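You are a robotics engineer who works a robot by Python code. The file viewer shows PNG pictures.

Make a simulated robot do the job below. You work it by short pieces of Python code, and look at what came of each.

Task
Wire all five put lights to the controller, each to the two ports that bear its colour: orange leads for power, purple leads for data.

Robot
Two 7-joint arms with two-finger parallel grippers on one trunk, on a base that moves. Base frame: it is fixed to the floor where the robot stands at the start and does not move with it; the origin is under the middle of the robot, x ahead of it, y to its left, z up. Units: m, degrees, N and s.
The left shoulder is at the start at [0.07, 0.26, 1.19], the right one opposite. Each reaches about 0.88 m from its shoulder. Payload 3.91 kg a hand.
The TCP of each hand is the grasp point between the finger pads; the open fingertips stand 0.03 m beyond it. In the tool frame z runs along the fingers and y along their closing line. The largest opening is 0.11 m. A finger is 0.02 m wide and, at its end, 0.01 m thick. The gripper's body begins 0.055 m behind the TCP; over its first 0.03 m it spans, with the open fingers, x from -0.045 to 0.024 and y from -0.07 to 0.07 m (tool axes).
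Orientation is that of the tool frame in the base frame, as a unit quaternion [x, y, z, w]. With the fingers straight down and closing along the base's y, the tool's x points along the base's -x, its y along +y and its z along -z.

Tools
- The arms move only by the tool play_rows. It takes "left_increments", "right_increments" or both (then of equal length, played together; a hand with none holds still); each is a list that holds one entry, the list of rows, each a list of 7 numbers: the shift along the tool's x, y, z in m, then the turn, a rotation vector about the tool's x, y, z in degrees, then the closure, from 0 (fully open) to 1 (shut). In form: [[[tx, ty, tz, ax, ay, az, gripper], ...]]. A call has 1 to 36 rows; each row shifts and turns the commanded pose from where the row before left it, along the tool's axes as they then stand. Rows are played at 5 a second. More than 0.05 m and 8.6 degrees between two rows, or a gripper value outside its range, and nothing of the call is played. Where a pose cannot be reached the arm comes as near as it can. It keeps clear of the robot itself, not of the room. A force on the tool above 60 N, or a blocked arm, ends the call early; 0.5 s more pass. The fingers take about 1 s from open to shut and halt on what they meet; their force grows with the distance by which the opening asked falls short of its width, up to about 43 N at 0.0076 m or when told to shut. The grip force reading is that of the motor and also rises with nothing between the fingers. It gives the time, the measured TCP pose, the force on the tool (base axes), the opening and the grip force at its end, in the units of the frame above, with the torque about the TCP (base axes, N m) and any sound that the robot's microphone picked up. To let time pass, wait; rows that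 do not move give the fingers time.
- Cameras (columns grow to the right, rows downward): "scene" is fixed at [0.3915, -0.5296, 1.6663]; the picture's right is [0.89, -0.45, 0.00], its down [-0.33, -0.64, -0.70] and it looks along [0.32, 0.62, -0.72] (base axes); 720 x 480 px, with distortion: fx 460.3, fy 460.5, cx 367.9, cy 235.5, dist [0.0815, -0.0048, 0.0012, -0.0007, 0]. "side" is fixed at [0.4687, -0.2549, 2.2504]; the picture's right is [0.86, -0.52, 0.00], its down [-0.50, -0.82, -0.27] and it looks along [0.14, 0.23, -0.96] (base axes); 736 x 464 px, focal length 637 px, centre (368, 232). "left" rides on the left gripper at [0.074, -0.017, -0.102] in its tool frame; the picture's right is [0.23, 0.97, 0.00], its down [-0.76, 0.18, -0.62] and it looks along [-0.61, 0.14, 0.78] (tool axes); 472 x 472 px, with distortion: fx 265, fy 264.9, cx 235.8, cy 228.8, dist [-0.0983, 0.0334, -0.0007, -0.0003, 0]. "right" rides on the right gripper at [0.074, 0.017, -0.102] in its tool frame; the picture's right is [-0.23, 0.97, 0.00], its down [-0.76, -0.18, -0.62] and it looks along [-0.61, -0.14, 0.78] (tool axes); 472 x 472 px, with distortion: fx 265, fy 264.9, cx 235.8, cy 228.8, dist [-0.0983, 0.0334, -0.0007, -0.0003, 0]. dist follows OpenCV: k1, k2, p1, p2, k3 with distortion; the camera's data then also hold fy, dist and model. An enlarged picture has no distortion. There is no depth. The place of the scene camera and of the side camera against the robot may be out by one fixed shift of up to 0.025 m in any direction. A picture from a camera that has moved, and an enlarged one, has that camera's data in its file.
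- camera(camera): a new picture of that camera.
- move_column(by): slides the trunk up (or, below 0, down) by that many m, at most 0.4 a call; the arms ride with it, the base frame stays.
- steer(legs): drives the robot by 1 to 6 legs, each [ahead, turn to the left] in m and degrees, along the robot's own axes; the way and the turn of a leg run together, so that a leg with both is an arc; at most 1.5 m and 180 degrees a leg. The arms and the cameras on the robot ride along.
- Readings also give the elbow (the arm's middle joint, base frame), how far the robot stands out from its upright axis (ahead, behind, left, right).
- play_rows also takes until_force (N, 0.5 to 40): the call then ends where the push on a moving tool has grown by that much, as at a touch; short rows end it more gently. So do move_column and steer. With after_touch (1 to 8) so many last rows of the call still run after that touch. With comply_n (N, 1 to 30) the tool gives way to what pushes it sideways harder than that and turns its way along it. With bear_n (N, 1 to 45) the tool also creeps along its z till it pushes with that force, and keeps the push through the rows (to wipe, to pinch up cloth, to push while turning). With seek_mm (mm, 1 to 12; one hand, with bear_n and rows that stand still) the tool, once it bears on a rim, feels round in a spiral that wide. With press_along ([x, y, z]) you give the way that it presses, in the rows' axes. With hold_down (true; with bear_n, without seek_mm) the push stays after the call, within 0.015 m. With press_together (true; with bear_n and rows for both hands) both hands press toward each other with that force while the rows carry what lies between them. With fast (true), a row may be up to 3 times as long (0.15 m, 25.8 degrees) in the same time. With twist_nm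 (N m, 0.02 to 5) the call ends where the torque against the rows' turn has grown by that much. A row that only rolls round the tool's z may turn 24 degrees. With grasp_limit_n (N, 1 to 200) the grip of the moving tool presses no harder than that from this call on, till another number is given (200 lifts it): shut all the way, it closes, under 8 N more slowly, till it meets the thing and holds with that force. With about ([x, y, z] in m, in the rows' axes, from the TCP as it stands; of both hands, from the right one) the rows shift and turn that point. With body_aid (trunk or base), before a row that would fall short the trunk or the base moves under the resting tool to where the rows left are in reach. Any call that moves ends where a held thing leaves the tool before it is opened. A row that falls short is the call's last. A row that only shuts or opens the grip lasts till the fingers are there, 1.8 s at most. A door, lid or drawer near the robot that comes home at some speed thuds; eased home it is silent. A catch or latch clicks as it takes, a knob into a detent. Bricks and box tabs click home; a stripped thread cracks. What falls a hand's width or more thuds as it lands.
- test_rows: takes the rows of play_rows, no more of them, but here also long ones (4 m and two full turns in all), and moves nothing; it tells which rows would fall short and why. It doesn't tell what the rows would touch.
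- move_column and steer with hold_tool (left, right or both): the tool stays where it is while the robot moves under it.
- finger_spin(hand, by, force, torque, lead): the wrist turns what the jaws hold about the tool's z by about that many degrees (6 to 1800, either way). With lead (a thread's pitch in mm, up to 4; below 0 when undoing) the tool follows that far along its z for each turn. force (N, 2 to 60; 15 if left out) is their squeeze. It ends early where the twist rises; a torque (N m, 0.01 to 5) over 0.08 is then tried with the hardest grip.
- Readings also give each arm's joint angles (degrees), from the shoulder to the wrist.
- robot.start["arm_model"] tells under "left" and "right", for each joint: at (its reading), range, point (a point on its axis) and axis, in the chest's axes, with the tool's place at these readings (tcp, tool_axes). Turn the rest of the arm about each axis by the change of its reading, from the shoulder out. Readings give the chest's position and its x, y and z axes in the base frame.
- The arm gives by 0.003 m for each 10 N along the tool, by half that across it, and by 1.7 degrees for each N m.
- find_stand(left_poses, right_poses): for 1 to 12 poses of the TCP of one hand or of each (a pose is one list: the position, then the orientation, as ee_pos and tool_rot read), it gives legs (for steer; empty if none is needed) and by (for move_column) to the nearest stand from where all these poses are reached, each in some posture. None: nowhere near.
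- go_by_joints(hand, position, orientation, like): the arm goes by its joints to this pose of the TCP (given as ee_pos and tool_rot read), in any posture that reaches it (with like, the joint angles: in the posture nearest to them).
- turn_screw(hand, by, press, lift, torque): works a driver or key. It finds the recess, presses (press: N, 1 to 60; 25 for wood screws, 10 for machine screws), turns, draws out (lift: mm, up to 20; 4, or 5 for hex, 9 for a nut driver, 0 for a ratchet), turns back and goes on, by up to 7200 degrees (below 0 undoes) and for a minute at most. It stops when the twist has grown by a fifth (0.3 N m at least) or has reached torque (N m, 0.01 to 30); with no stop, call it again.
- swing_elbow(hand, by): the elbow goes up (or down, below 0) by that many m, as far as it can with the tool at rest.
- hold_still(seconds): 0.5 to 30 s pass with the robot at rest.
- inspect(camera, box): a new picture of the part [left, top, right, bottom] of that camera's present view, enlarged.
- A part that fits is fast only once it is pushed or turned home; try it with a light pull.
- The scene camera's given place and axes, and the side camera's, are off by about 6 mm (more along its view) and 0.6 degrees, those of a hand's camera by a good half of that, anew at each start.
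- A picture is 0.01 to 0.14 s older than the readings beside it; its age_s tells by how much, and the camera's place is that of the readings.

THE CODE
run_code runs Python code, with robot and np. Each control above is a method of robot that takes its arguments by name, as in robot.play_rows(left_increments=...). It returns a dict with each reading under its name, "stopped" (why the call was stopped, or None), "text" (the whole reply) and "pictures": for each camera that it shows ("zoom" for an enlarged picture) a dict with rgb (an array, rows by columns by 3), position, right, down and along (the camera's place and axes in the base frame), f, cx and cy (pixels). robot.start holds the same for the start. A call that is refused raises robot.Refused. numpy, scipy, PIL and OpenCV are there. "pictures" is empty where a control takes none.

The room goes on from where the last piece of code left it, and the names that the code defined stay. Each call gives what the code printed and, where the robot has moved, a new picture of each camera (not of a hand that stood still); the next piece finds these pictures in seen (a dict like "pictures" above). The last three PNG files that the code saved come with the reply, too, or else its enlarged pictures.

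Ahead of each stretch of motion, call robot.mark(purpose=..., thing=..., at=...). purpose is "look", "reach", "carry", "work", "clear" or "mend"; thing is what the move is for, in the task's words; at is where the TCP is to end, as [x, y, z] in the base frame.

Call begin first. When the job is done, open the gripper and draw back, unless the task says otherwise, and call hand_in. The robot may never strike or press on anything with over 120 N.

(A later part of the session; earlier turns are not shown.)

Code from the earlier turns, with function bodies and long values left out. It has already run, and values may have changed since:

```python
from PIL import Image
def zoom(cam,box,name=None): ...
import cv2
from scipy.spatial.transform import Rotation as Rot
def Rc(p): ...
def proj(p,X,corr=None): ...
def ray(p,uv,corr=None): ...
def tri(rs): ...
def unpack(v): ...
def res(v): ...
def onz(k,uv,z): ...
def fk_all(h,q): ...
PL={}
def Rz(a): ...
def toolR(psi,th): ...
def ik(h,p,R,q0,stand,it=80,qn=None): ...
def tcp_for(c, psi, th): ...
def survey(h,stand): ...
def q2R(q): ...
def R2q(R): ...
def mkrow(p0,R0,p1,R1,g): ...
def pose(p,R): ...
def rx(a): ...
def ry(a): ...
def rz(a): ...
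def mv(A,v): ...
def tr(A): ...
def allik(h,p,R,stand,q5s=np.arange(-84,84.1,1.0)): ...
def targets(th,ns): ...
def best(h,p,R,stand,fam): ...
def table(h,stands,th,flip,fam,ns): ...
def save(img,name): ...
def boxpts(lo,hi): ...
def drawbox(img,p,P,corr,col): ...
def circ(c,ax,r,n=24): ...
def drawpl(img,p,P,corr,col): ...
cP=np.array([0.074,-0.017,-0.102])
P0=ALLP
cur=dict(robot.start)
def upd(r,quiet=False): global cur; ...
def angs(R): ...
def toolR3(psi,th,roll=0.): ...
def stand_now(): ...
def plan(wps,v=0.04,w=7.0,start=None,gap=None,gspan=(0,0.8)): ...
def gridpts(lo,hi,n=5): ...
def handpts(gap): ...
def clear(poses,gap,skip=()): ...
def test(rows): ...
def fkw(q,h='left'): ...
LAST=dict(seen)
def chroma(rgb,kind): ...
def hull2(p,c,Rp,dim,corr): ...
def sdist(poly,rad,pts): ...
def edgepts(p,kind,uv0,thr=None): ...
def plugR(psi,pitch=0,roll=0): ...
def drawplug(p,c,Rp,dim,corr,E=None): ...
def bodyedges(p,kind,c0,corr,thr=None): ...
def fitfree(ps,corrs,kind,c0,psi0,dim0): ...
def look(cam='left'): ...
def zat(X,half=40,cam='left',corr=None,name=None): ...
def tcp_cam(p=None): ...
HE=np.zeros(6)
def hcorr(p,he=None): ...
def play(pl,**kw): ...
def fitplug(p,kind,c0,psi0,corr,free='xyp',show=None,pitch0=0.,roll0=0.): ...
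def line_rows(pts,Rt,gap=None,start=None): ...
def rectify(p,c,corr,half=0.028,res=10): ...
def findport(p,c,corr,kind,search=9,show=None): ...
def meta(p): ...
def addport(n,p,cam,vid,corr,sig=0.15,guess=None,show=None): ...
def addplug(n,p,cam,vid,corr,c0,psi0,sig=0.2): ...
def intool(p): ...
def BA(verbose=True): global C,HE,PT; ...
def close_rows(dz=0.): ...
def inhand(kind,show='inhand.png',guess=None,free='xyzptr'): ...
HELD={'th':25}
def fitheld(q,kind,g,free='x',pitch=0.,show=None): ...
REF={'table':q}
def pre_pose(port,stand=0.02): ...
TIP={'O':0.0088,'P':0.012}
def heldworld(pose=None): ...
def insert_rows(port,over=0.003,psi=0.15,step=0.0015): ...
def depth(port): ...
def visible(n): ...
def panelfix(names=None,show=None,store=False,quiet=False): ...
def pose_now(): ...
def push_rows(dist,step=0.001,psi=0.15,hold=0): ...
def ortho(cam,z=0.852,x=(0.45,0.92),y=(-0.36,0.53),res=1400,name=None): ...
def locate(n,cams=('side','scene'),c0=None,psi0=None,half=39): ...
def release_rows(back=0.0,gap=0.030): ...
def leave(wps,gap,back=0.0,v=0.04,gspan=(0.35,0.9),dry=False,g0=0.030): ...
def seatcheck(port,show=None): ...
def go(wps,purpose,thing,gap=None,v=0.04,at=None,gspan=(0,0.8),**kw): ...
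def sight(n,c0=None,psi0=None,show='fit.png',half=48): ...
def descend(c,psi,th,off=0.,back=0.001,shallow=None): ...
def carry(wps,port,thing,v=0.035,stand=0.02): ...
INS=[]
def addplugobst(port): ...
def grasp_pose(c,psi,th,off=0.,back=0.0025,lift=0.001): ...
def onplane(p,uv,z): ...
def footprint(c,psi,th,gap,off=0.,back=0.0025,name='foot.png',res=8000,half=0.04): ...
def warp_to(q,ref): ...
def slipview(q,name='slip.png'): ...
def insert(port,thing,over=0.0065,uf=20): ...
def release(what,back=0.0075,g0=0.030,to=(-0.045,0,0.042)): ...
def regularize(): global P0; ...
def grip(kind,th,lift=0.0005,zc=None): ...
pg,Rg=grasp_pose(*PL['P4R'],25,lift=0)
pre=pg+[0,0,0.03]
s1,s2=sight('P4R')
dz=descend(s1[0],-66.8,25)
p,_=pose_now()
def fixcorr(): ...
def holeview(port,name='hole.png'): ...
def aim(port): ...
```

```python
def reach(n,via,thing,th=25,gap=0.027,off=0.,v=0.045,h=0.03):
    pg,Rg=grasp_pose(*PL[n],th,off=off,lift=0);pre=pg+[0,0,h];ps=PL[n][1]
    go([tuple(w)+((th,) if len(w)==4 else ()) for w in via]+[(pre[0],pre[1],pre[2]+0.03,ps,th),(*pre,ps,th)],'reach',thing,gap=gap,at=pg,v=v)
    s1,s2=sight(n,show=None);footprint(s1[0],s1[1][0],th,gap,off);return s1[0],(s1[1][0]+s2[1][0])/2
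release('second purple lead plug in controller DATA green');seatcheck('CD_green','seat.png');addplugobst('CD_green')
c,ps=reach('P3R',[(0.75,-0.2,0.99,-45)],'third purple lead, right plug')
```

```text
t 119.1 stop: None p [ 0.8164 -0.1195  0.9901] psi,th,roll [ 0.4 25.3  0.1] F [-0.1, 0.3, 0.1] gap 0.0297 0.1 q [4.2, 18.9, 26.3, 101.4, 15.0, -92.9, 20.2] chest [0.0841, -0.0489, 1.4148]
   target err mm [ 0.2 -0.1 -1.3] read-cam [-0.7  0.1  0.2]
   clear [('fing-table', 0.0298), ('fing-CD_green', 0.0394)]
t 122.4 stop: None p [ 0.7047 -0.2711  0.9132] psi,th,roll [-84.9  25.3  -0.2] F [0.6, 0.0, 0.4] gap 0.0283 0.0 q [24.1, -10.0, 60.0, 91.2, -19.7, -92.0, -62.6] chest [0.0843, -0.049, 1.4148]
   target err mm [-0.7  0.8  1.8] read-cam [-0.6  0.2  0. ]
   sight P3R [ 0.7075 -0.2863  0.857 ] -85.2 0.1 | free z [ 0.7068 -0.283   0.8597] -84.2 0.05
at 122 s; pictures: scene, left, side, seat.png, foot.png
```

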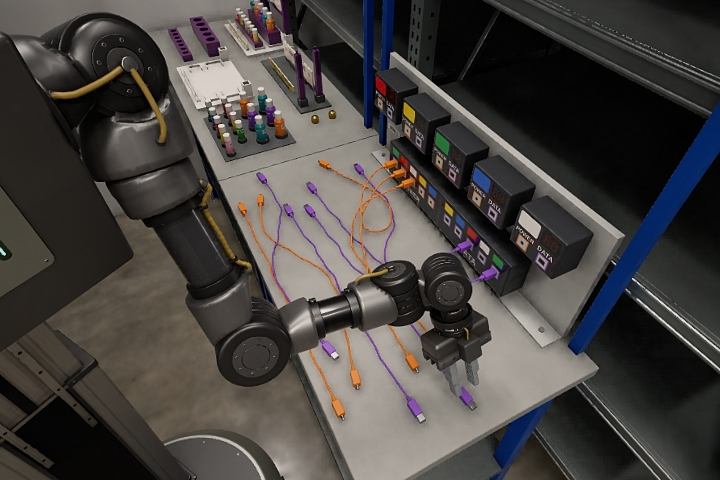

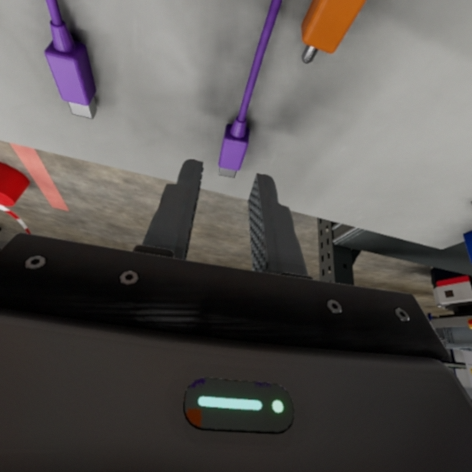

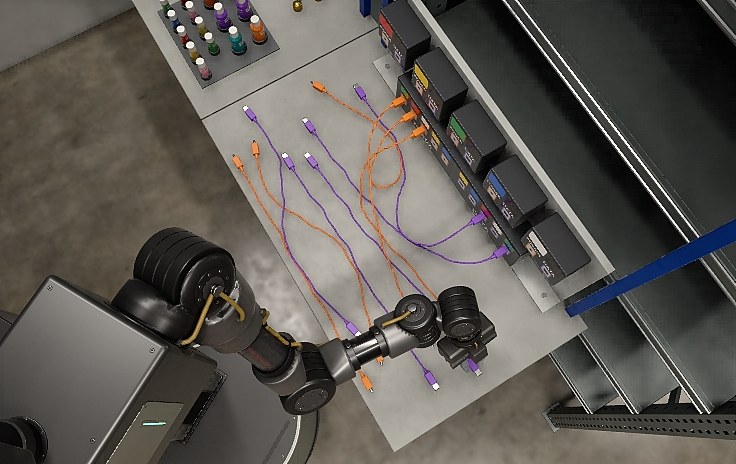

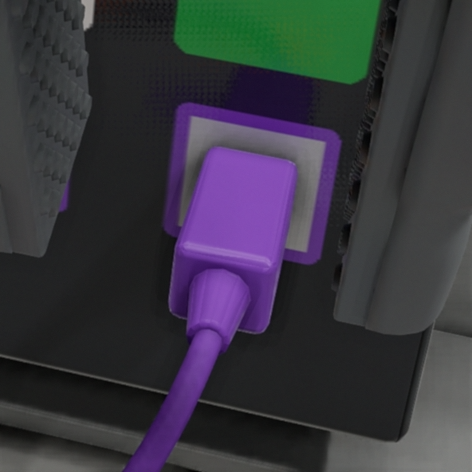

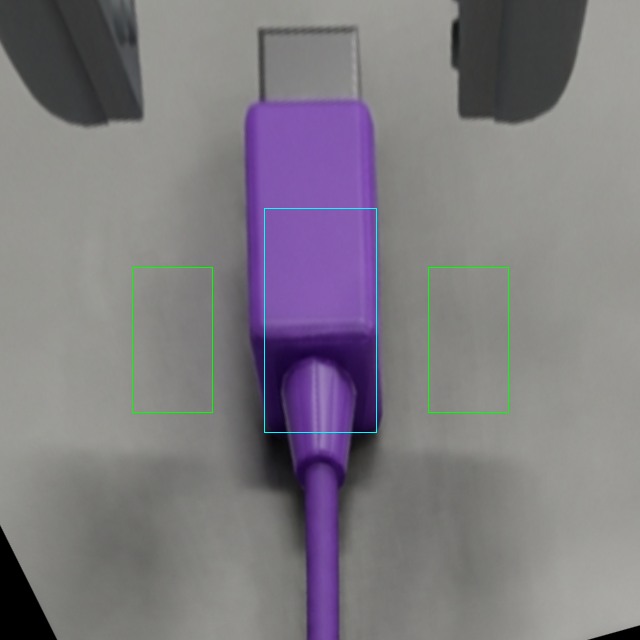

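```python
def take(kind,c,ps,th=25,off=0.):
    dz=descend(c,ps,th,off=off);assert abs(dz)<0.002,dz
    grip(kind,th);assert 0.012<cur['left_finger_gap']<0.015
take('P',c,ps);p,_=pose_now()
carry([(p[0],p[1]+0.01,0.95,-82),(0.715,-0.2,1.01,-50),(0.755,-0.095,0.99,-8)],'CD_white','third purple lead plug to controller DATA white')
```

```text
t 125.5 stop: stopped in row 13 (left hand): the force on the tool changed by as much as was asked; the commanded pose now lies on the row's line, as far along as the tool got p [ 0.7061 -0.2721  0.881 ] psi,th,roll [-85.   25.    0.1] F [-0.2, -0.3, 0.4] gap 0.028 0.0 q [22.2, -8.4, 58.5, 85.2, -19.2, -86.0, -61.9] chest [0.084, -0.049, 1.4147]
   target err mm [-0.1  0.6  3.3] read-cam [ 0.3 -0.5 -0. ]
   height over plan mm -0.4
t 126.5 stop: None p [ 0.7058 -0.272   0.8818] psi,th,roll [-84.9  24.9  -0. ] F [0.0, 0.9, -0.3] gap 0.0138 42.5 q [22.3, -8.4, 58.7, 85.2, -19.3, -86.1, -62.0] chest [0.0841, -0.0491, 1.4148]
   in hand [ 0.0142  0.     -0.0246] [0.44 0.21] gap 0.0138
   rows 16 [('fing-CD_red', 0.0186), ('fing-CD_green', 0.0186), ('fing-ctrl', 0.0362)]
t 130.1 stop: None p [ 0.8286 -0.0772  0.9488] psi,th,roll [ 0.2 24.9 -0. ] F [0.6, 0.1, -0.6] gap 0.0138 42.9 q [3.5, 14.4, 38.9, 96.2, 2.3, -84.8, 19.8] chest [0.0842, -0.0488, 1.4148]
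   target err mm [-0.9 -0.9 -0.4] read-cam [ 0.1 -0.1  0.8]
   fix ['CD_green', 'CD_blue', 'CD_yellow', 'CP_blue'] dTCP mm [ 0.03 -0.18  0.62] rot [0.11 0.01 0.13] res [ 0.8  0.1 -0.2 -0.1 -0.6 -0.2  0.6  0.2]
   tip - port mm [-20.98  -0.71  -0.65] F [0.6, 0.1, -0.6] T [0.02, -0.02, 0.04]
at 130 s; pictures: scene, left, side, inhand.png, slip.png
```

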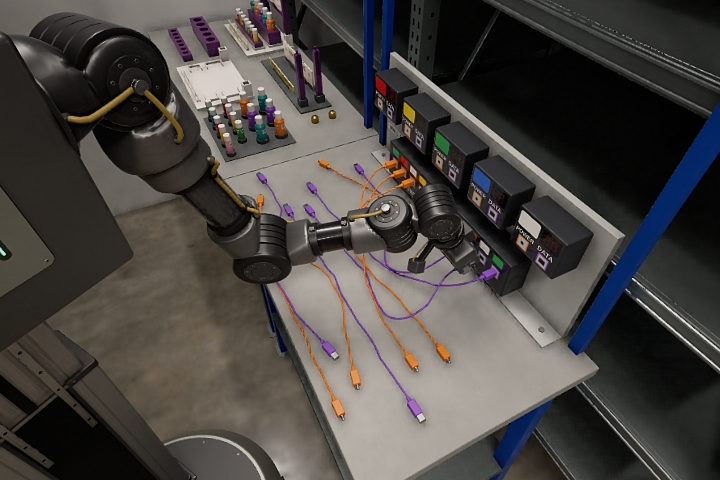

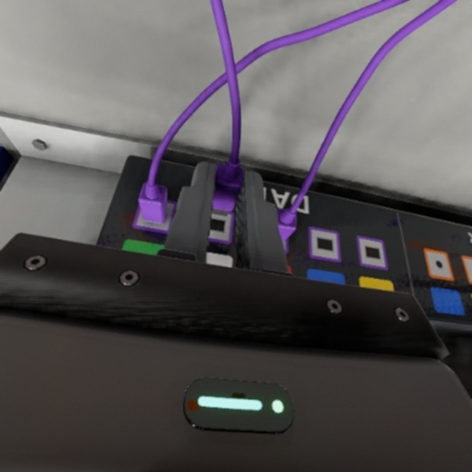

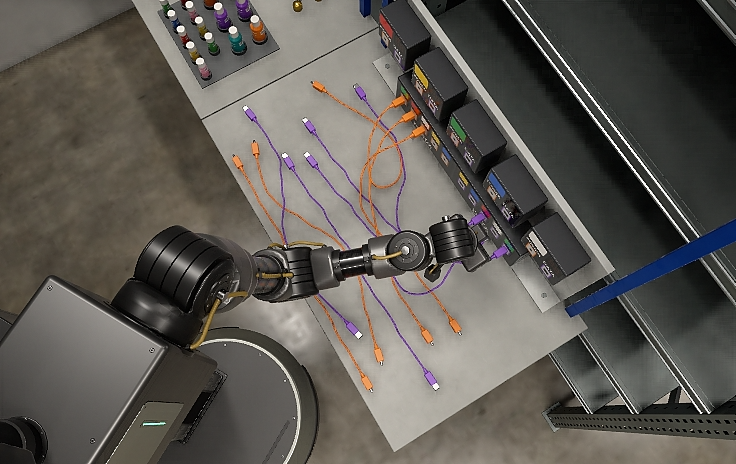

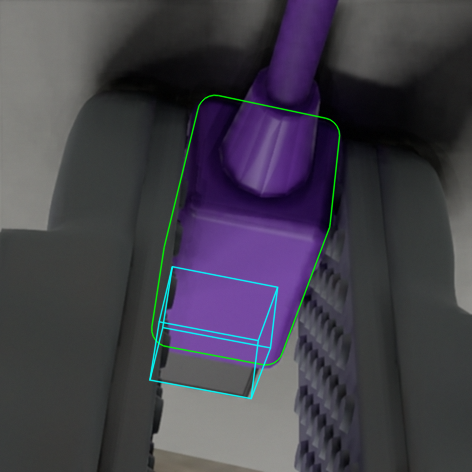

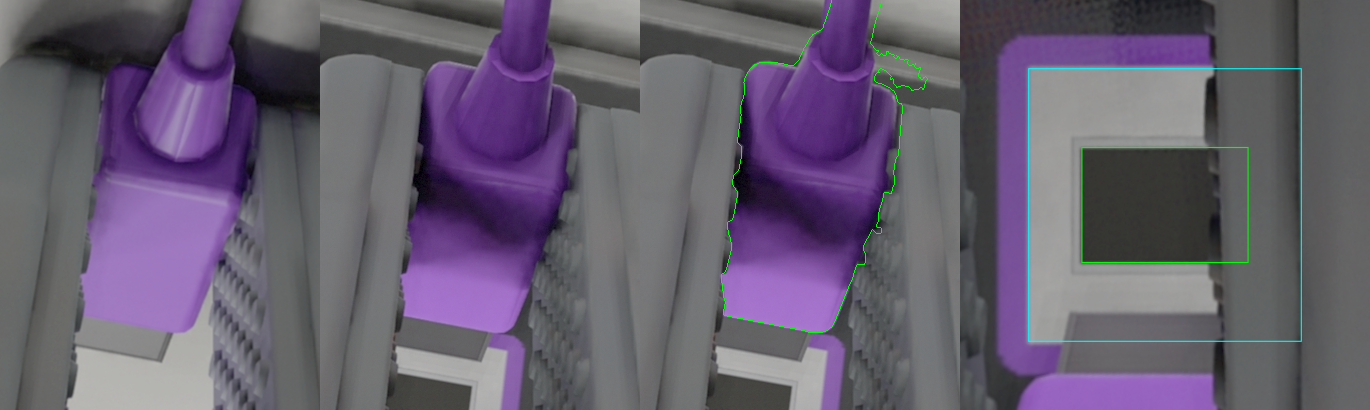

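```python
def seat(port,thing,to=(-0.045,0,0.042)):
    r=insert(port,thing);d=INS[-1][1]
    assert INS[-1][3] and d[0]>TIP[HELD['kind']]-0.0015,'not home'
    release(thing,g0=0.027,to=to);seatcheck(port,'seat.png');addplugobst(port)
seat('CD_white','third purple lead plug in controller DATA white')
locate('P2R',cams=('scene',))
c,ps=reach('P2R',[(0.71,-0.17,0.99,-40)],'fourth purple lead, right plug')
```

```text
t 133.5 stop: None p [ 0.8601 -0.0762  0.9501] psi,th,roll [-0.  23.9  0.2] F [-15.5, -1.1, -2.6] gap 0.0138 42.8 q [8.3, 17.3, 41.1, 88.5, 0.8, -83.7, 17.6] chest [0.0812, -0.0474, 1.4143]
   | heard: snap
   target err mm [-7.4 -0.1  1.1] read-cam [0.6 0.7 0.1]
   tip - port mm [11.14  0.37 -0.12] F [-15.5, -1.1, -2.6] T [-0.05, 0.4, -0.01]
t 135.8 stop: None p [ 0.8132 -0.0728  0.9921] psi,th,roll [-0.1 25.2 -0.3] F [-0.9, 0.4, -0.1] gap 0.0264 0.1 q [3.2, 14.1, 40.0, 104.9, 2.1, -92.9, 19.0] chest [0.084, -0.0479, 1.4154]
   target err mm [-0.9  3.2  0.3] read-cam [ 0.4 -0.1 -0.6]
   P2R scene [ 0.6149 -0.2634  0.857 ] -87.4 0.41
   clear [('fing-table', 0.0298), ('fing-CD_white', 0.0443)]
t 140.8 stop: None p [ 0.6174 -0.2531  0.9104] psi,th,roll [-88.3  24.8  -0.1] F [-0.1, -0.7, 0.0] gap 0.0264 0.1 q [11.5, -10.9, 30.4, 102.3, 58.5, -96.9, -116.0] chest [0.0839, -0.0483, 1.4153]
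   target err mm [ 3.  -2.9 -1. ] read-cam [-0.1 -0.1 -0.5]
   sight P2R [ 0.6154 -0.2643  0.857 ] -89.0 0.11 | free z [ 0.6149 -0.26    0.8606] -87.6 0.04
at 141 s; pictures: scene, left, side, slip.png, seat.png, foot.png
```

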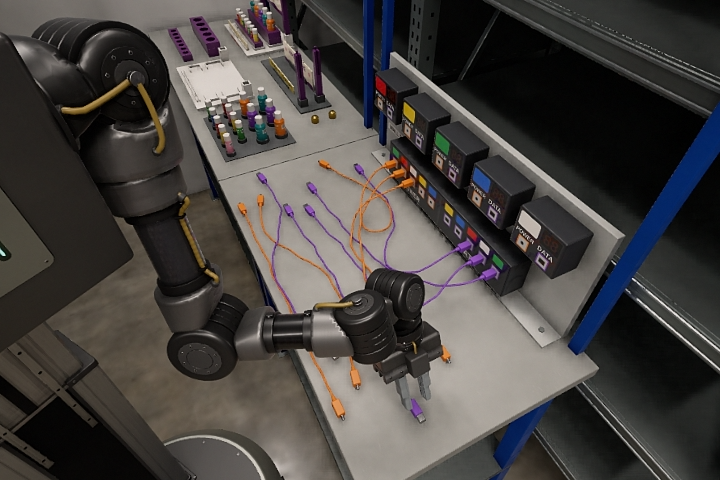

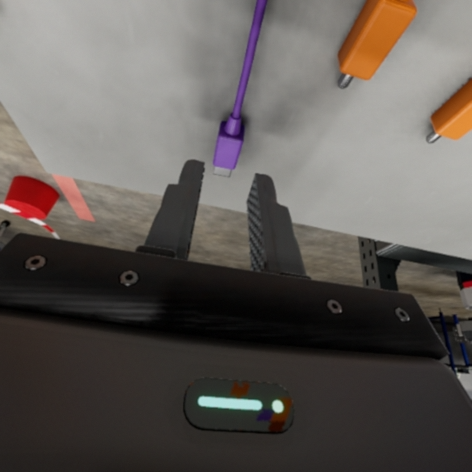

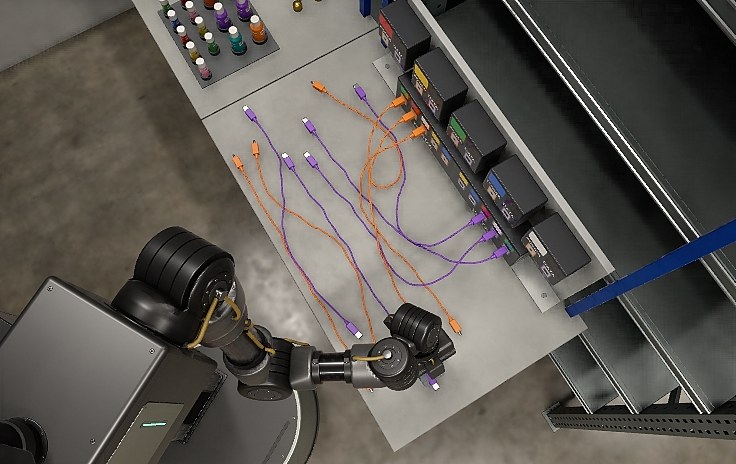

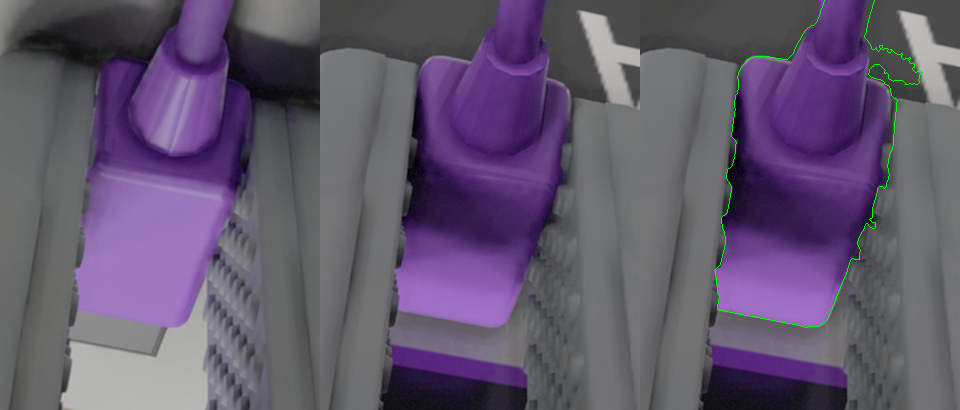

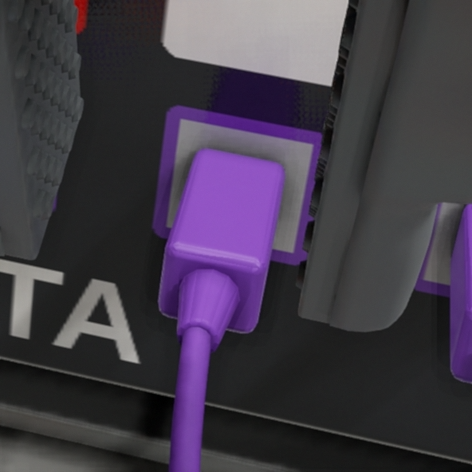

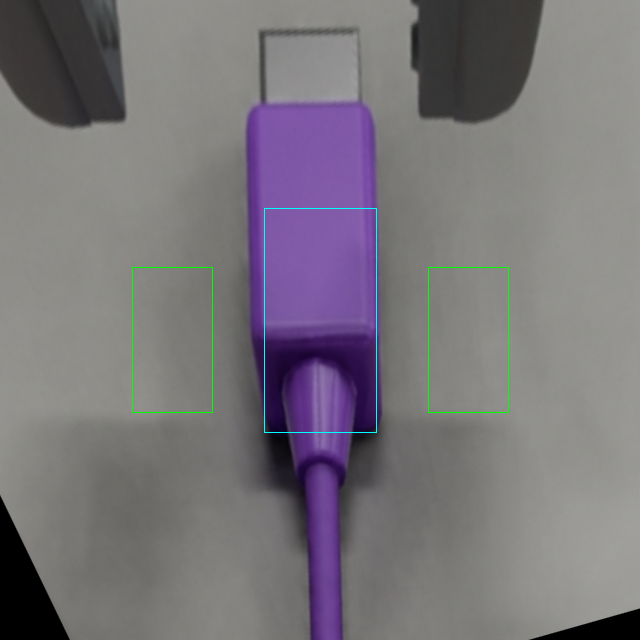

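```python
take('P',c,ps);p,_=pose_now()
carry([(p[0],p[1]+0.005,0.94,-85),(0.66,-0.16,1.0,-48),(0.74,-0.02,0.99,-8)],'CD_blue','fourth purple lead plug to controller DATA blue')
```

```text
t 142.6 stop: None p [ 0.6136 -0.2503  0.8909] psi,th,roll [-88.3  24.9  -0.2] F [0.1, -0.1, -0.5] gap 0.0264 0.0 q [15.5, -10.2, 32.2, 95.5, 82.2, -94.6, -140.9] chest [0.0839, -0.0497, 1.415]
   | left hand out of reach, approached as far as the arm can: row 5 (row 5: the arm would meet the robot's body; short by 0.005 m and 0.0 degrees)
   target err mm [-1.4  0.3 13.2] read-cam [ 0.1  0.1 -0.4]
   height over plan mm 9.5
Traceback (most recent call last):
  File "code73", line 2, in <module>
    take('P',c,ps);p,_=pose_now()
    ~~~~^^^^^^^^^^
  File "code71", line 3, in take
    dz=descend(c,ps,th,off=off);assert abs(dz)<0.002,dz
                                       ^^^^^^^^^^^^^
AssertionError: 0.009519436688650962
at 143 s; pictures: scene, left, side
```

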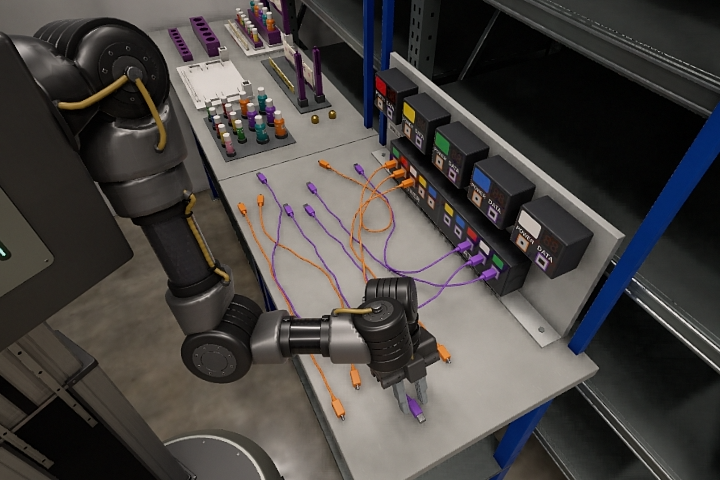

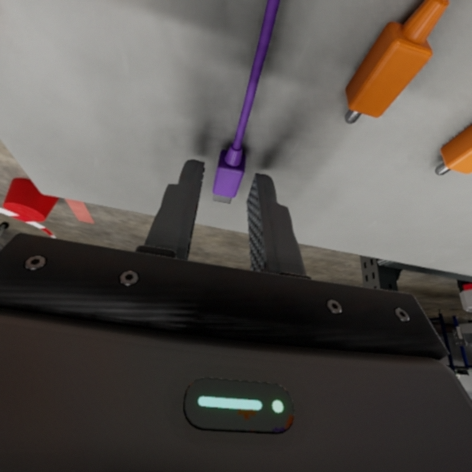

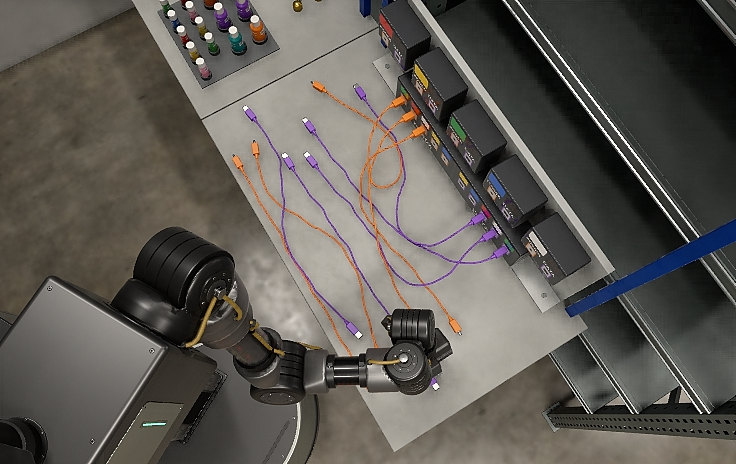

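```python
pg,Rg=grasp_pose(c,ps,25,lift=0);o=allik('left',pg,Rg,stand_now());o=o[(o[:,10]>0.95)&(o[:,10]<1.3)&(o[:,5]<0)];print(o[::10].round(2))
def q2range(p,R,s_):
    o=allik('left',p,R,s_);o=o[(o[:,10]>0.95)&(o[:,10]<1.25)&(o[:,5]<0)&(o[:,7]>4)&(o[:,2]>-40)&(o[:,2]<125)]
    return '   -     ' if not len(o) else '%4.0f..%-3.0f'%(o[:,1].min(),o[:,1].max())
ns=['P2R','P1R','O1R','O2R','O3R','O1L','O2L','P1L','P2L']
print(' '*30,'   '.join('%7s'%n for n in ns))
for s_ in [stand_now(),(0.083,-0.048,-70,1.415),(0.083,-0.048,-80,1.415),(0.083,-0.048,-90,1.415),(0.04,-0.048,-75,1.415)]:
    print(np.round(s_,2),' '.join(q2range(*grasp_pose(*PL[n],25,lift=0),s_) for n in ns))
```

```text
[[   3.09   10.48   30.21   93.16  -84.    -61.4    28.91    0.      0.44    0.02    1.05    0.64   -0.1     1.06]
 [  -0.24   21.77   14.16   95.07  -74.    -51.75   38.18   10.      0.49    0.07    1.07    0.65   -0.1     1.08]
 [  -0.52   32.79   -1.1    96.71  -64.    -43.94   46.83   20.      0.54    0.09    1.1     0.65   -0.11    1.09]
 [   2.52   42.95  -17.13   98.08  -54.    -37.73   55.03   30.      0.58    0.1     1.13    0.65   -0.12    1.1 ]
 [   9.78   51.61  -35.69   99.2   -44.    -32.9    62.88   40.      0.63    0.1     1.17    0.65   -0.12    1.1 ]
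 [  22.38   57.86  -58.51  100.07  -34.    -29.26   70.46   43.93    0.66    0.08    1.21    0.65   -0.13    1.11]
 [  39.79   60.49  -85.49  100.71  -24.    -26.68   77.84   43.29    0.69    0.05    1.25    0.65   -0.13    1.11]
 [  57.54   58.89 -112.51  101.12  -14.    -25.04   85.09   34.49    0.7     0.01    1.29    0.64   -0.14    1.12]
 [  72.6    -4.28  133.53   96.86   63.    -43.25  142.57   13.47    0.51   -0.29    1.28    0.65   -0.18    1.12]
 [  64.18  -11.41  117.13   95.25   73.    -50.89  151.17   11.      0.47   -0.3     1.24    0.64   -0.2     1.12]
 [  53.19  -16.1    97.7    93.36   83.    -60.34  160.37    1.      0.42   -0.28    1.19    0.64   -0.21    1.12]
 [  21.71  -15.94   76.43   94.71  -76.    -90.41  -26.14    7.06    0.35   -0.14    1.07    0.58   -0.11    1.02]
 [  21.    -17.51   75.01   96.41  -66.    -90.27  -34.9     5.49    0.34   -0.15    1.07    0.57   -0.11    1.03]
 [  20.21  -18.83   73.07   97.83  -56.    -90.11  -43.18    4.17    0.33   -0.15    1.07    0.56   -0.12    1.03]
 [  19.38  -19.89   70.74   99.    -46.    -89.97  -51.09    3.11    0.32   -0.15    1.07    0.55   -0.13    1.03]
 [  18.54  -20.68   68.12   99.92  -36.    -89.85  -58.72    2.32    0.31   -0.15    1.07    0.55   -0.13    1.04]
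 [  17.73  -21.2    65.3   100.6   -26.    -89.76  -66.14    1.8     0.31   -0.14    1.07    0.54   -0.14    1.04]
 [  17.    -21.46   62.35  101.06  -16.    -89.69  -73.41    1.54    0.31   -0.14    1.07    0.54   -0.15    1.04]
 [  16.37  -21.45   59.35  101.3    -6.    -89.66  -80.59    1.55    0.3    -0.14    1.07    0.54   -0.16    1.05]
 [  15.88  -21.2    56.37  101.32    4.    -89.66  -87.74    1.8     0.3    -0.14    1.07    0.53   -0.17    1.05]
 [  15.57  -20.71   53.47  101.12   14.    -89.68  -94.91    2.29    0.31   -0.14    1.07    0.54   -0.18    1.06]
 [  15.46  -20.03   50.73  100.71   24.    -89.74 -102.16    2.97    0.31   -0.14    1.07    0.54   -0.19    1.06]
 [  15.57  -19.15   48.2   100.07   34.    -89.83 -109.54    3.85    0.31   -0.14    1.07    0.54   -0.19    1.06]
 [  15.91  -18.13   45.93   99.2    44.    -89.94 -117.12    4.87    0.32   -0.14    1.07    0.54   -0.2     1.07]
 [  16.48  -16.97   44.     98.08   54.    -90.08 -124.97    6.03    0.33   -0.14    1.07    0.55   -0.21    1.07]
 [  17.3   -15.72   42.46   96.71   64.    -90.24 -133.17    7.28    0.34   -0.14    1.07    0.56   -0.22    1.08]
 [  18.37  -14.4    41.4    95.07   74.    -90.39 -141.82    8.6     0.35   -0.14    1.07    0.57   -0.23    1.08]
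 [  19.72  -13.07   41.01   93.16   84.    -90.45 -151.09    0.      0.36   -0.14    1.07    0.58   -0.23    1.08]]
                                   P2R       P1R       O1R       O2R       O3R       O1L       O2L       P1L       P2L
[  0.08  -0.05 -60.5    1.42]  -19..52     4..64     9..52   -19..62   -17..63   -12..9     -8..10     8..25    -1..39 
[  0.08  -0.05 -70.     1.42]  -19..64    -3..52     4..59   -19..64   -13..64   -12..2     -9..0      7..115   -4..17 
[  0.08  -0.05 -80.     1.42]  -15..62   -19..19    -2..64   -18..49    -7..52   -15..124  -12..125    5..140   -5..11 
[  0.08  -0.05 -90.     1.42]   -8..48   -15..114  -19..42     5..27    -0..37   -18..142  -15..136    5..143   -6..126
[  0.04  -0.05 -75.     1.42]  -12..66   -16..40   -19..64   -14..57    -4..59    -8..5     -5..3     12..136    1..22
at 143 s; pictures: none, as the robot has not moved
```

```python
p,_=pose_now();HELD.update(kind='P',th=25,pitch=0.,c=np.array([0.0145,0,-0.0246]));pp=pre_pose('CD_blue')
pl=plan([(p[0]+0.005,p[1]+0.005,0.95,-85,25),(0.67,-0.16,1.01,-48,25),(0.74,-0.02,1.0,-8,25),(pp[0]-0.035,pp[1],pp[2]+0.014,0,25),(*(pp+[0,0,0.01]),0,25)],v=0.035);t=test(pl[0]);print(t)
if 'every row' in t:
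    robot.mark(purpose='reach',thing='fourth purple lead, right plug',at=[float(x) for x in pg])
    r=robot.move_column(by=-0.013,until_force=4);look();upd(r);print(pose_now()[0]-pg)
```

```text
left hand would fall short: row 10 (row 10: the arm would meet the robot's body; short by 0.012 m and 3.0 degrees; another posture of the arm reaches the last pose; with body_aid the robot looks for a place from which the rows are in reach)
at 143 s; pictures: scene, side
```

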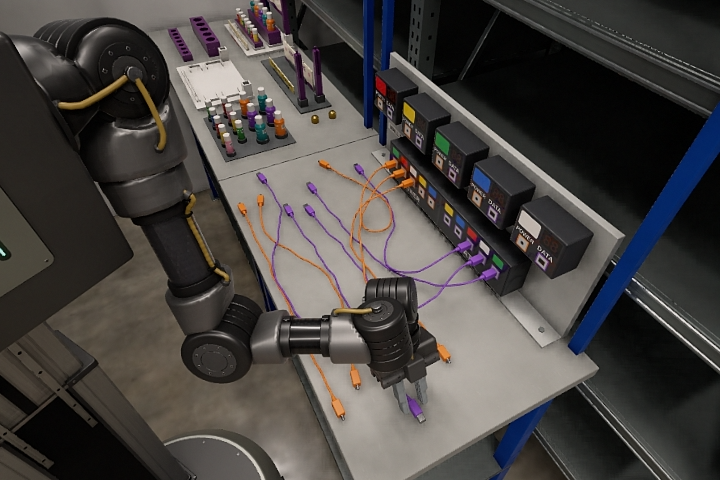

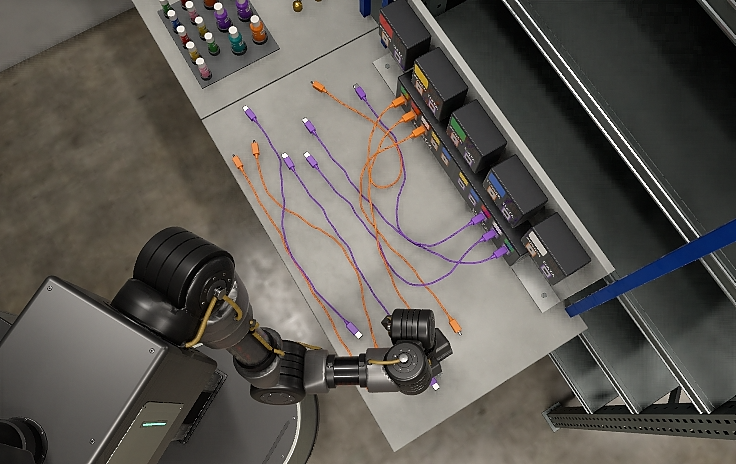

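```python
V=[[(p[0]+0.005,p[1],0.95,-80),(0.68,-0.22,1.01,-35),(0.75,-0.06,1.0,-3)],[(p[0]+0.01,p[1],0.95,-80),(0.70,-0.2,1.01,-48),(0.76,-0.05,1.0,-8)],[(p[0]+0.005,p[1],0.95,-70),(0.66,-0.2,1.0,-20),(0.75,-0.04,1.0,0)]]
ok=[]
for W in V:
    pl=plan([w+(25,) for w in W]+[(pp[0]-0.035,pp[1],pp[2]+0.014,0,25),(*(pp+[0,0,0.01]),0,25)],v=0.035);t=test(pl[0]);print(t);ok.append('every row' in t)
if any(ok):
    robot.mark(purpose='reach',thing='fourth purple lead, right plug',at=[float(x) for x in pg])
    r=robot.move_column(by=-0.013,until_force=4);look();upd(r);print(pose_now()[0]-pg)
```

```text
every row is in reach
every row is in reach
every row is in reach
t 144.2 stop: the force on the tool changed by as much as was asked; the commanded pose is now the measured one p [ 0.6148 -0.2499  0.8822] psi,th,roll [-88.4  24.9  -0.2] F [-0.1, 0.3, 1.1] gap 0.0264 0.0 q [15.5, -10.8, 32.9, 95.9, 79.8, -94.1, -139.2] chest [0.0841, -0.048, 1.4052]
[-0.0002 -0.0007  0.0008]
at 144 s; pictures: scene, right, left, side
```

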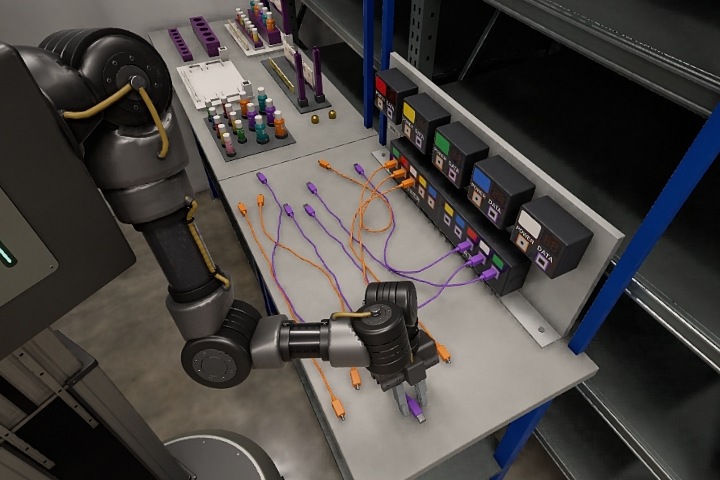

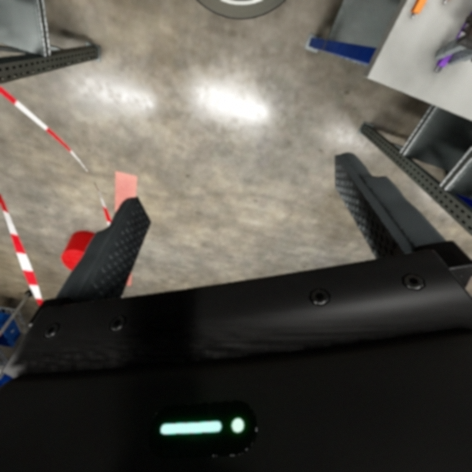

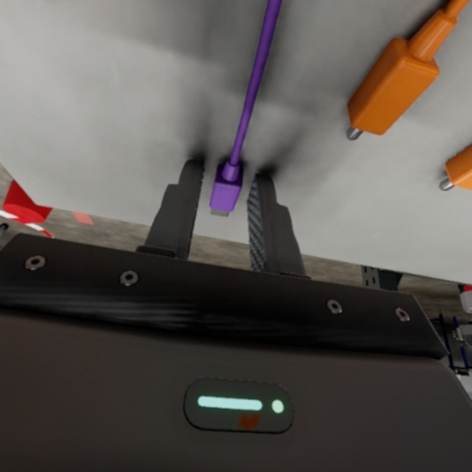

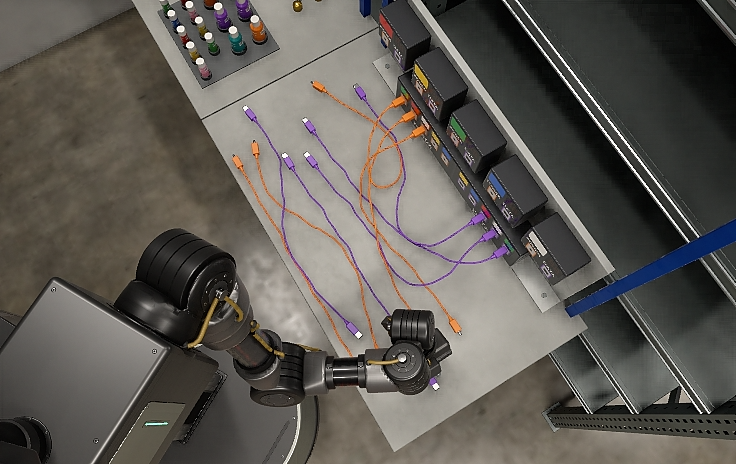

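```python
grip('P',25);assert 0.012<cur['left_finger_gap']<0.015;p,_=pose_now()
carry([(p[0]+0.005,p[1],0.94,-80),(0.68,-0.22,1.0,-35),(0.75,-0.06,0.995,-3)],'CD_blue','fourth purple lead plug to controller DATA blue')
```

```text
t 145.3 stop: None p [ 0.6149 -0.2499  0.8821] psi,th,roll [-88.4  24.9  -0.2] F [0.3, -0.5, -0.7] gap 0.0137 43.6 q [15.6, -10.8, 33.0, 95.8, 79.7, -94.1, -139.3] chest [0.0839, -0.048, 1.4052]
   in hand [ 0.0153  0.     -0.0246] [0.02 0.79] gap 0.0137
   rows 18 [('fing-CD_red', 0.0185), ('fing-ctrl', 0.0377), ('box-lights', 0.045)]
t 149.4 stop: None p [0.8258 0.0107 0.9491] psi,th,roll [ 0.3 25.2  0.2] F [0.3, -0.1, 0.2] gap 0.0137 42.7 q [10.0, 12.2, 47.7, 96.2, 60.8, -84.6, -49.6] chest [0.084, -0.0478, 1.4047]
   target err mm [-2.3  1.  -0.1] read-cam [-0.6  0.   0.8]
   fix ['CD_red', 'CD_white', 'CD_green', 'CP_blue', 'CP_yellow'] dTCP mm [-0.83  0.16  0.7 ] rot [0.07 0.01 0.08] res [-0.4 -1.  -1.7 -0.3  0.9  0.4  1.2  0.4 -0.5 -0.1]
   tip - port mm [-22.38   1.58  -0.05] F [0.3, -0.1, 0.2] T [0.02, -0.04, 0.04]
at 149 s; pictures: scene, left, side, inhand.png, slip.png
```

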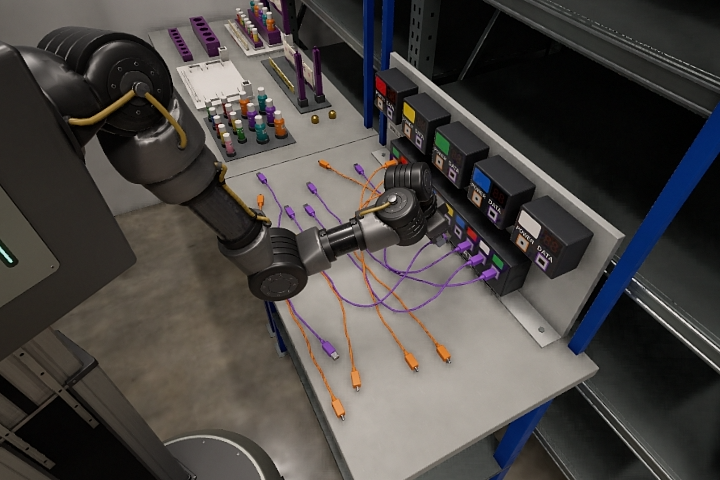

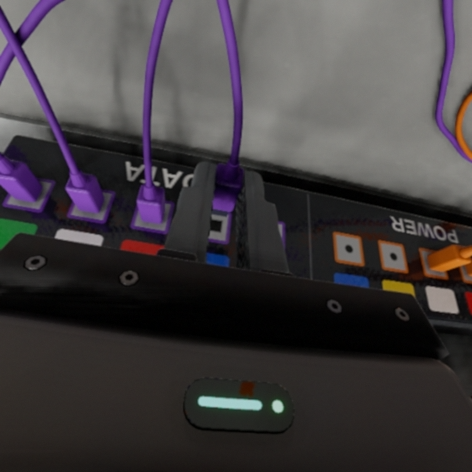

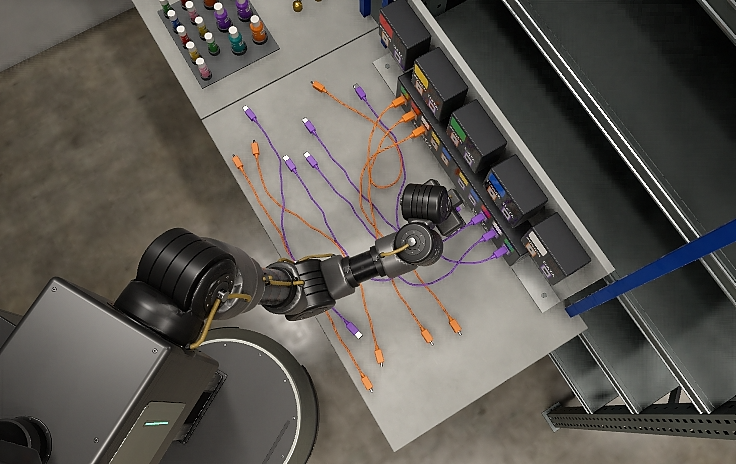

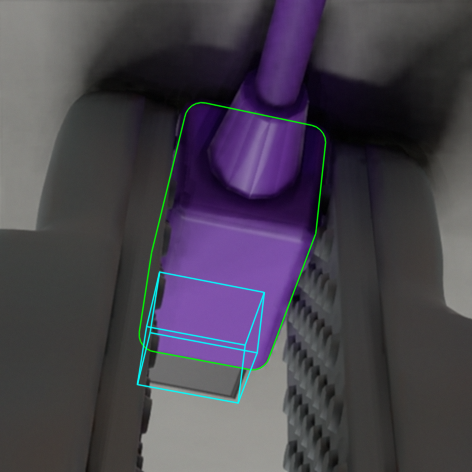

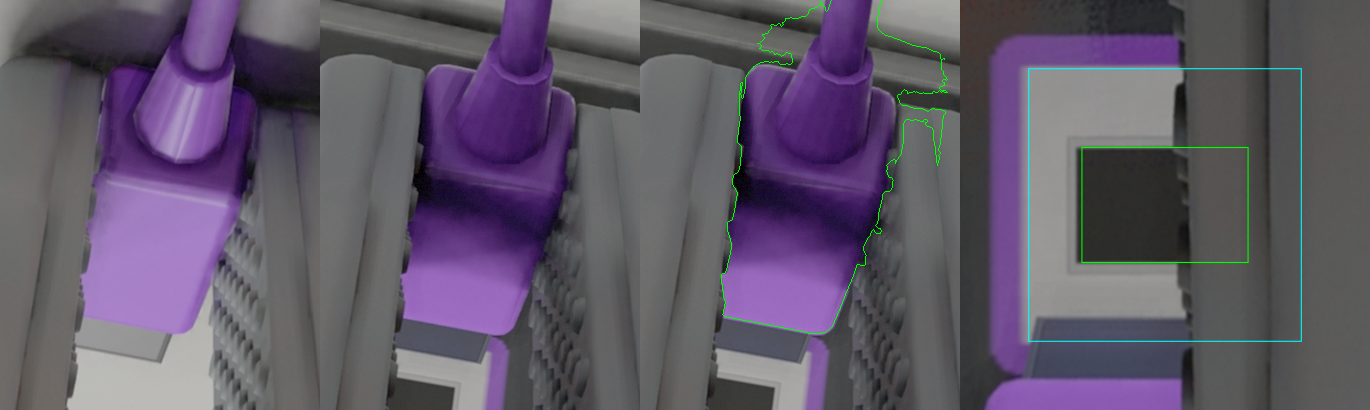

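```python
P0['CD_blue'][1]+=0.0003;P0['CD_yellow'][1]+=0.0003
seat('CD_blue','fourth purple lead plug in controller DATA blue')
locate('P1R',cams=('scene','side'))
pg,Rg=grasp_pose(*PL['P1R'],25,lift=0)
def fam(p,R,step=8):
    o=allik('left',p,R,stand_now());o=o[(o[:,10]>0.95)&(o[:,10]<1.32)&(o[:,5]<30)];print(o[::step].round(2))
fam(pg+[0,0,0.03],Rg);fam(*pose_now())
```

```text
t 153.1 stop: None p [0.8605 0.0104 0.9497] psi,th,roll [ 0.6 24.3 -0.2] F [-17.7, 0.1, 0.7] gap 0.0137 43.4 q [16.6, 14.6, 52.6, 87.8, 55.3, -81.6, -50.3] chest [0.0807, -0.047, 1.405]
   | heard: snap
   target err mm [-5.6  0.2  0.6] read-cam [-0.1  0.   0.1]
   tip - port mm [11.85  0.18 -0.06] F [-17.7, 0.1, 0.7] T [0.01, 0.34, 0.02]
t 155.4 stop: None p [0.8146 0.0089 0.9912] psi,th,roll [-0.  25.1 -0. ] F [-0.2, -0.3, 0.9] gap 0.027 0.0 q [-1.0, 21.9, 33.5, 103.9, 67.1, -97.5, -36.6] chest [0.0844, -0.0496, 1.4049]
   target err mm [ 1.4 -1.  -0.5] read-cam [ 0.3 -0.1  0.2]
   P1R scene [ 0.5261 -0.0897  0.857 ] -76.8 0.19
   P1R side [ 0.5263 -0.0888  0.857 ] -77.0 0.19
[[ -30.17   12.86   35.87  127.69  -84.    -47.31   50.86    0.      0.35    0.21    1.08    0.54    0.07    1.12]
 [ -33.29   17.59   30.45  127.87  -76.    -46.75   51.36    8.      0.37    0.23    1.09    0.54    0.07    1.12]
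 [ -36.03   22.64   25.1   128.03  -68.    -46.24   51.97   15.97    0.39    0.25    1.11    0.54    0.07    1.12]
 [ -38.35   27.95   19.79  128.17  -60.    -45.8    52.64   15.83    0.42    0.27    1.13    0.54    0.07    1.12]
 [ -40.22   33.48   14.42  128.29  -52.    -45.41   53.38   15.71    0.44    0.28    1.15    0.54    0.07    1.12]
 [ -41.57   39.17    8.89  128.39  -44.    -45.07   54.16   15.61    0.47    0.28    1.17    0.54    0.07    1.12]
 [ -42.29   44.96    3.03  128.48  -36.    -44.8    54.98   15.52    0.5     0.29    1.19    0.54    0.06    1.12]
 [ -42.16   50.8    -3.4   128.55  -28.    -44.58   55.83   15.45    0.53    0.28    1.21    0.54    0.06    1.12]
 [ -40.85   56.61  -10.8   128.6   -20.    -44.41   56.7    15.4     0.56    0.27    1.22    0.54    0.06    1.12]
 [ -37.74   62.26  -19.82  128.63  -12.    -44.3    57.57   15.37    0.59    0.26    1.24    0.54    0.06    1.12]
 [ -31.69   67.55  -31.65  128.65   -4.    -44.25   58.46   15.35    0.61    0.24    1.26    0.54    0.06    1.12]
 [ -20.73   72.08  -48.29  128.65    4.    -44.25   59.35   15.35    0.64    0.22    1.27    0.54    0.06    1.12]
 [  -2.68   75.06  -71.96  128.63   12.    -44.3    60.24   15.37    0.66    0.19    1.28    0.54    0.06    1.12]
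 [  20.49   75.48 -100.72  128.6    20.    -44.41   61.11   15.4     0.68    0.16    1.29    0.54    0.06    1.12]
 [  40.51   73.15 -126.36  128.55   28.    -44.58   61.98   15.45    0.69    0.13    1.29    0.54    0.06    1.12]
 [  53.28   69.   -144.79  128.48   36.    -44.8    62.83    2.21    0.7     0.1     1.29    0.54    0.06    1.12]
 [ 157.55  108.42  134.14  128.65    3.    -44.24   59.24   12.45    0.63    0.22    1.27    0.54    0.06    1.12]
 [  52.55  -15.12  146.08  128.41  -43.   -104.88 -116.45    0.92    0.41   -0.26    1.16    0.45   -0.05    1.08]
 [  49.68  -18.96  139.78  128.49  -35.   -104.66 -117.28    4.04    0.38   -0.26    1.15    0.45   -0.05    1.08]
 [  46.31  -22.42  133.14  128.55  -27.   -104.5  -118.13    0.58    0.36   -0.26    1.14    0.45   -0.05    1.08]
 [  -8.44  -20.3    44.13  128.08   65.   -105.74 -127.79    2.7     0.23   -0.01    1.04    0.46   -0.06    1.08]
 [ -11.7   -16.5    37.54  127.93   73.   -106.16 -128.42    6.5     0.24    0.02    1.04    0.46   -0.06    1.08]
 [ -14.5   -12.31   31.24  127.76   81.   -106.63 -128.96    3.      0.26    0.04    1.04    0.46   -0.06    1.08]]
[[ -20.45   51.96   32.71  101.74  -84.    -52.94  134.35    0.      0.59    0.22    1.19    0.75    0.05    1.22]
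 [ -26.11   58.48   27.65  102.92  -76.    -48.29  138.29    8.      0.6     0.23    1.23    0.75    0.05    1.23]
 [ -31.9    65.37   23.11  103.97  -68.    -44.06  142.6    16.      0.62    0.24    1.27    0.75    0.04    1.23]
 [ -38.21   72.44   19.52  104.9   -60.    -40.33  147.1    24.      0.64    0.23    1.3     0.75    0.04    1.23]
 [  74.57   16.08  113.15  104.9    60.    -40.33 -143.19   24.      0.63   -0.21    1.3     0.75   -0.02    1.23]
 [  67.5    13.2   105.45  103.97   68.    -44.06 -138.68   16.      0.61   -0.21    1.26    0.75   -0.03    1.23]
 [  60.2    11.26   97.34  102.92   76.    -48.29 -134.38    8.      0.59   -0.21    1.22    0.75   -0.03    1.23]
 [  52.85   10.38   89.    101.74   84.    -52.94 -130.43    0.      0.58   -0.19    1.18    0.75   -0.04    1.22]
 [  21.39   10.47   85.54  102.78  -77.    -98.86   46.14    7.      0.5    -0.05    1.06    0.69    0.06    1.13]
 [  19.05    9.85   82.6   103.85  -69.    -97.6    41.87   15.      0.49   -0.04    1.06    0.69    0.06    1.13]
 [  16.96    9.32   79.79  104.79  -61.    -96.62   37.39   18.38    0.48   -0.04    1.05    0.68    0.06    1.13]
 [  15.04    8.89   77.02  105.6   -53.    -95.87   32.78   19.13    0.47   -0.03    1.05    0.68    0.05    1.13]
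 [  13.26    8.59   74.25  106.29  -45.    -95.29   28.13   19.71    0.47   -0.02    1.05    0.68    0.05    1.13]
 [  11.59    8.44   71.46  106.85  -37.    -94.85   23.46   20.15    0.46   -0.01    1.04    0.67    0.04    1.13]
 [  10.02    8.45   68.64  107.3   -29.    -94.51   18.79   20.49    0.46   -0.01    1.04    0.67    0.03    1.13]
 [   8.55    8.62   65.79  107.64  -21.    -94.27   14.13   20.73    0.45    0.      1.04    0.67    0.03    1.13]
 [   7.16    8.97   62.9   107.87  -13.    -94.12    9.49   20.88    0.45    0.01    1.04    0.67    0.02    1.13]
 [   5.88    9.48   60.    107.99   -5.    -94.04    4.85   20.96    0.45    0.02    1.04    0.67    0.02    1.13]
 [   4.7    10.18   57.09  108.01    3.    -94.03    0.22   20.97    0.45    0.02    1.04    0.67    0.01    1.13]
 [   3.63   11.04   54.18  107.91   11.    -94.09   -4.41   20.91    0.45    0.03    1.04    0.67    0.      1.13]
 [   2.66   12.07   51.27  107.71   19.    -94.23   -9.06   20.77    0.45    0.04    1.04    0.67   -0.      1.13]
 [   1.81   13.26   48.38  107.4    27.    -94.45  -13.71   20.55    0.46    0.04    1.04    0.67   -0.01    1.13]
 [   1.07   14.61   45.5   106.98   35.    -94.76  -18.37   20.24    0.46    0.05    1.04    0.67   -0.02    1.13]
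 [   0.43   16.12   42.63  106.44   43.    -95.17  -23.05   19.83    0.47    0.06    1.05    0.67   -0.02    1.13]
 [  -0.12   17.79   39.75  105.78   51.    -95.71  -27.71   19.29    0.47    0.06    1.05    0.68   -0.03    1.13]
 [  -0.6    19.63   36.85  105.     59.    -96.42  -32.33   18.58    0.48    0.07    1.05    0.68   -0.03    1.13]
 [  -1.05   21.67   33.88  104.1    67.    -97.33  -36.85   17.      0.49    0.08    1.06    0.68   -0.04    1.13]
 [  -1.51   23.94   30.76  103.06   75.    -98.51  -41.19    9.      0.5     0.09    1.06    0.69   -0.04    1.13]
 [  -2.05   26.52   27.39  101.9    83.   -100.07  -45.18    1.      0.51    0.09    1.07    0.69   -0.05    1.13]]
at 155 s; pictures: scene, left, side, slip.png, seat.png
```

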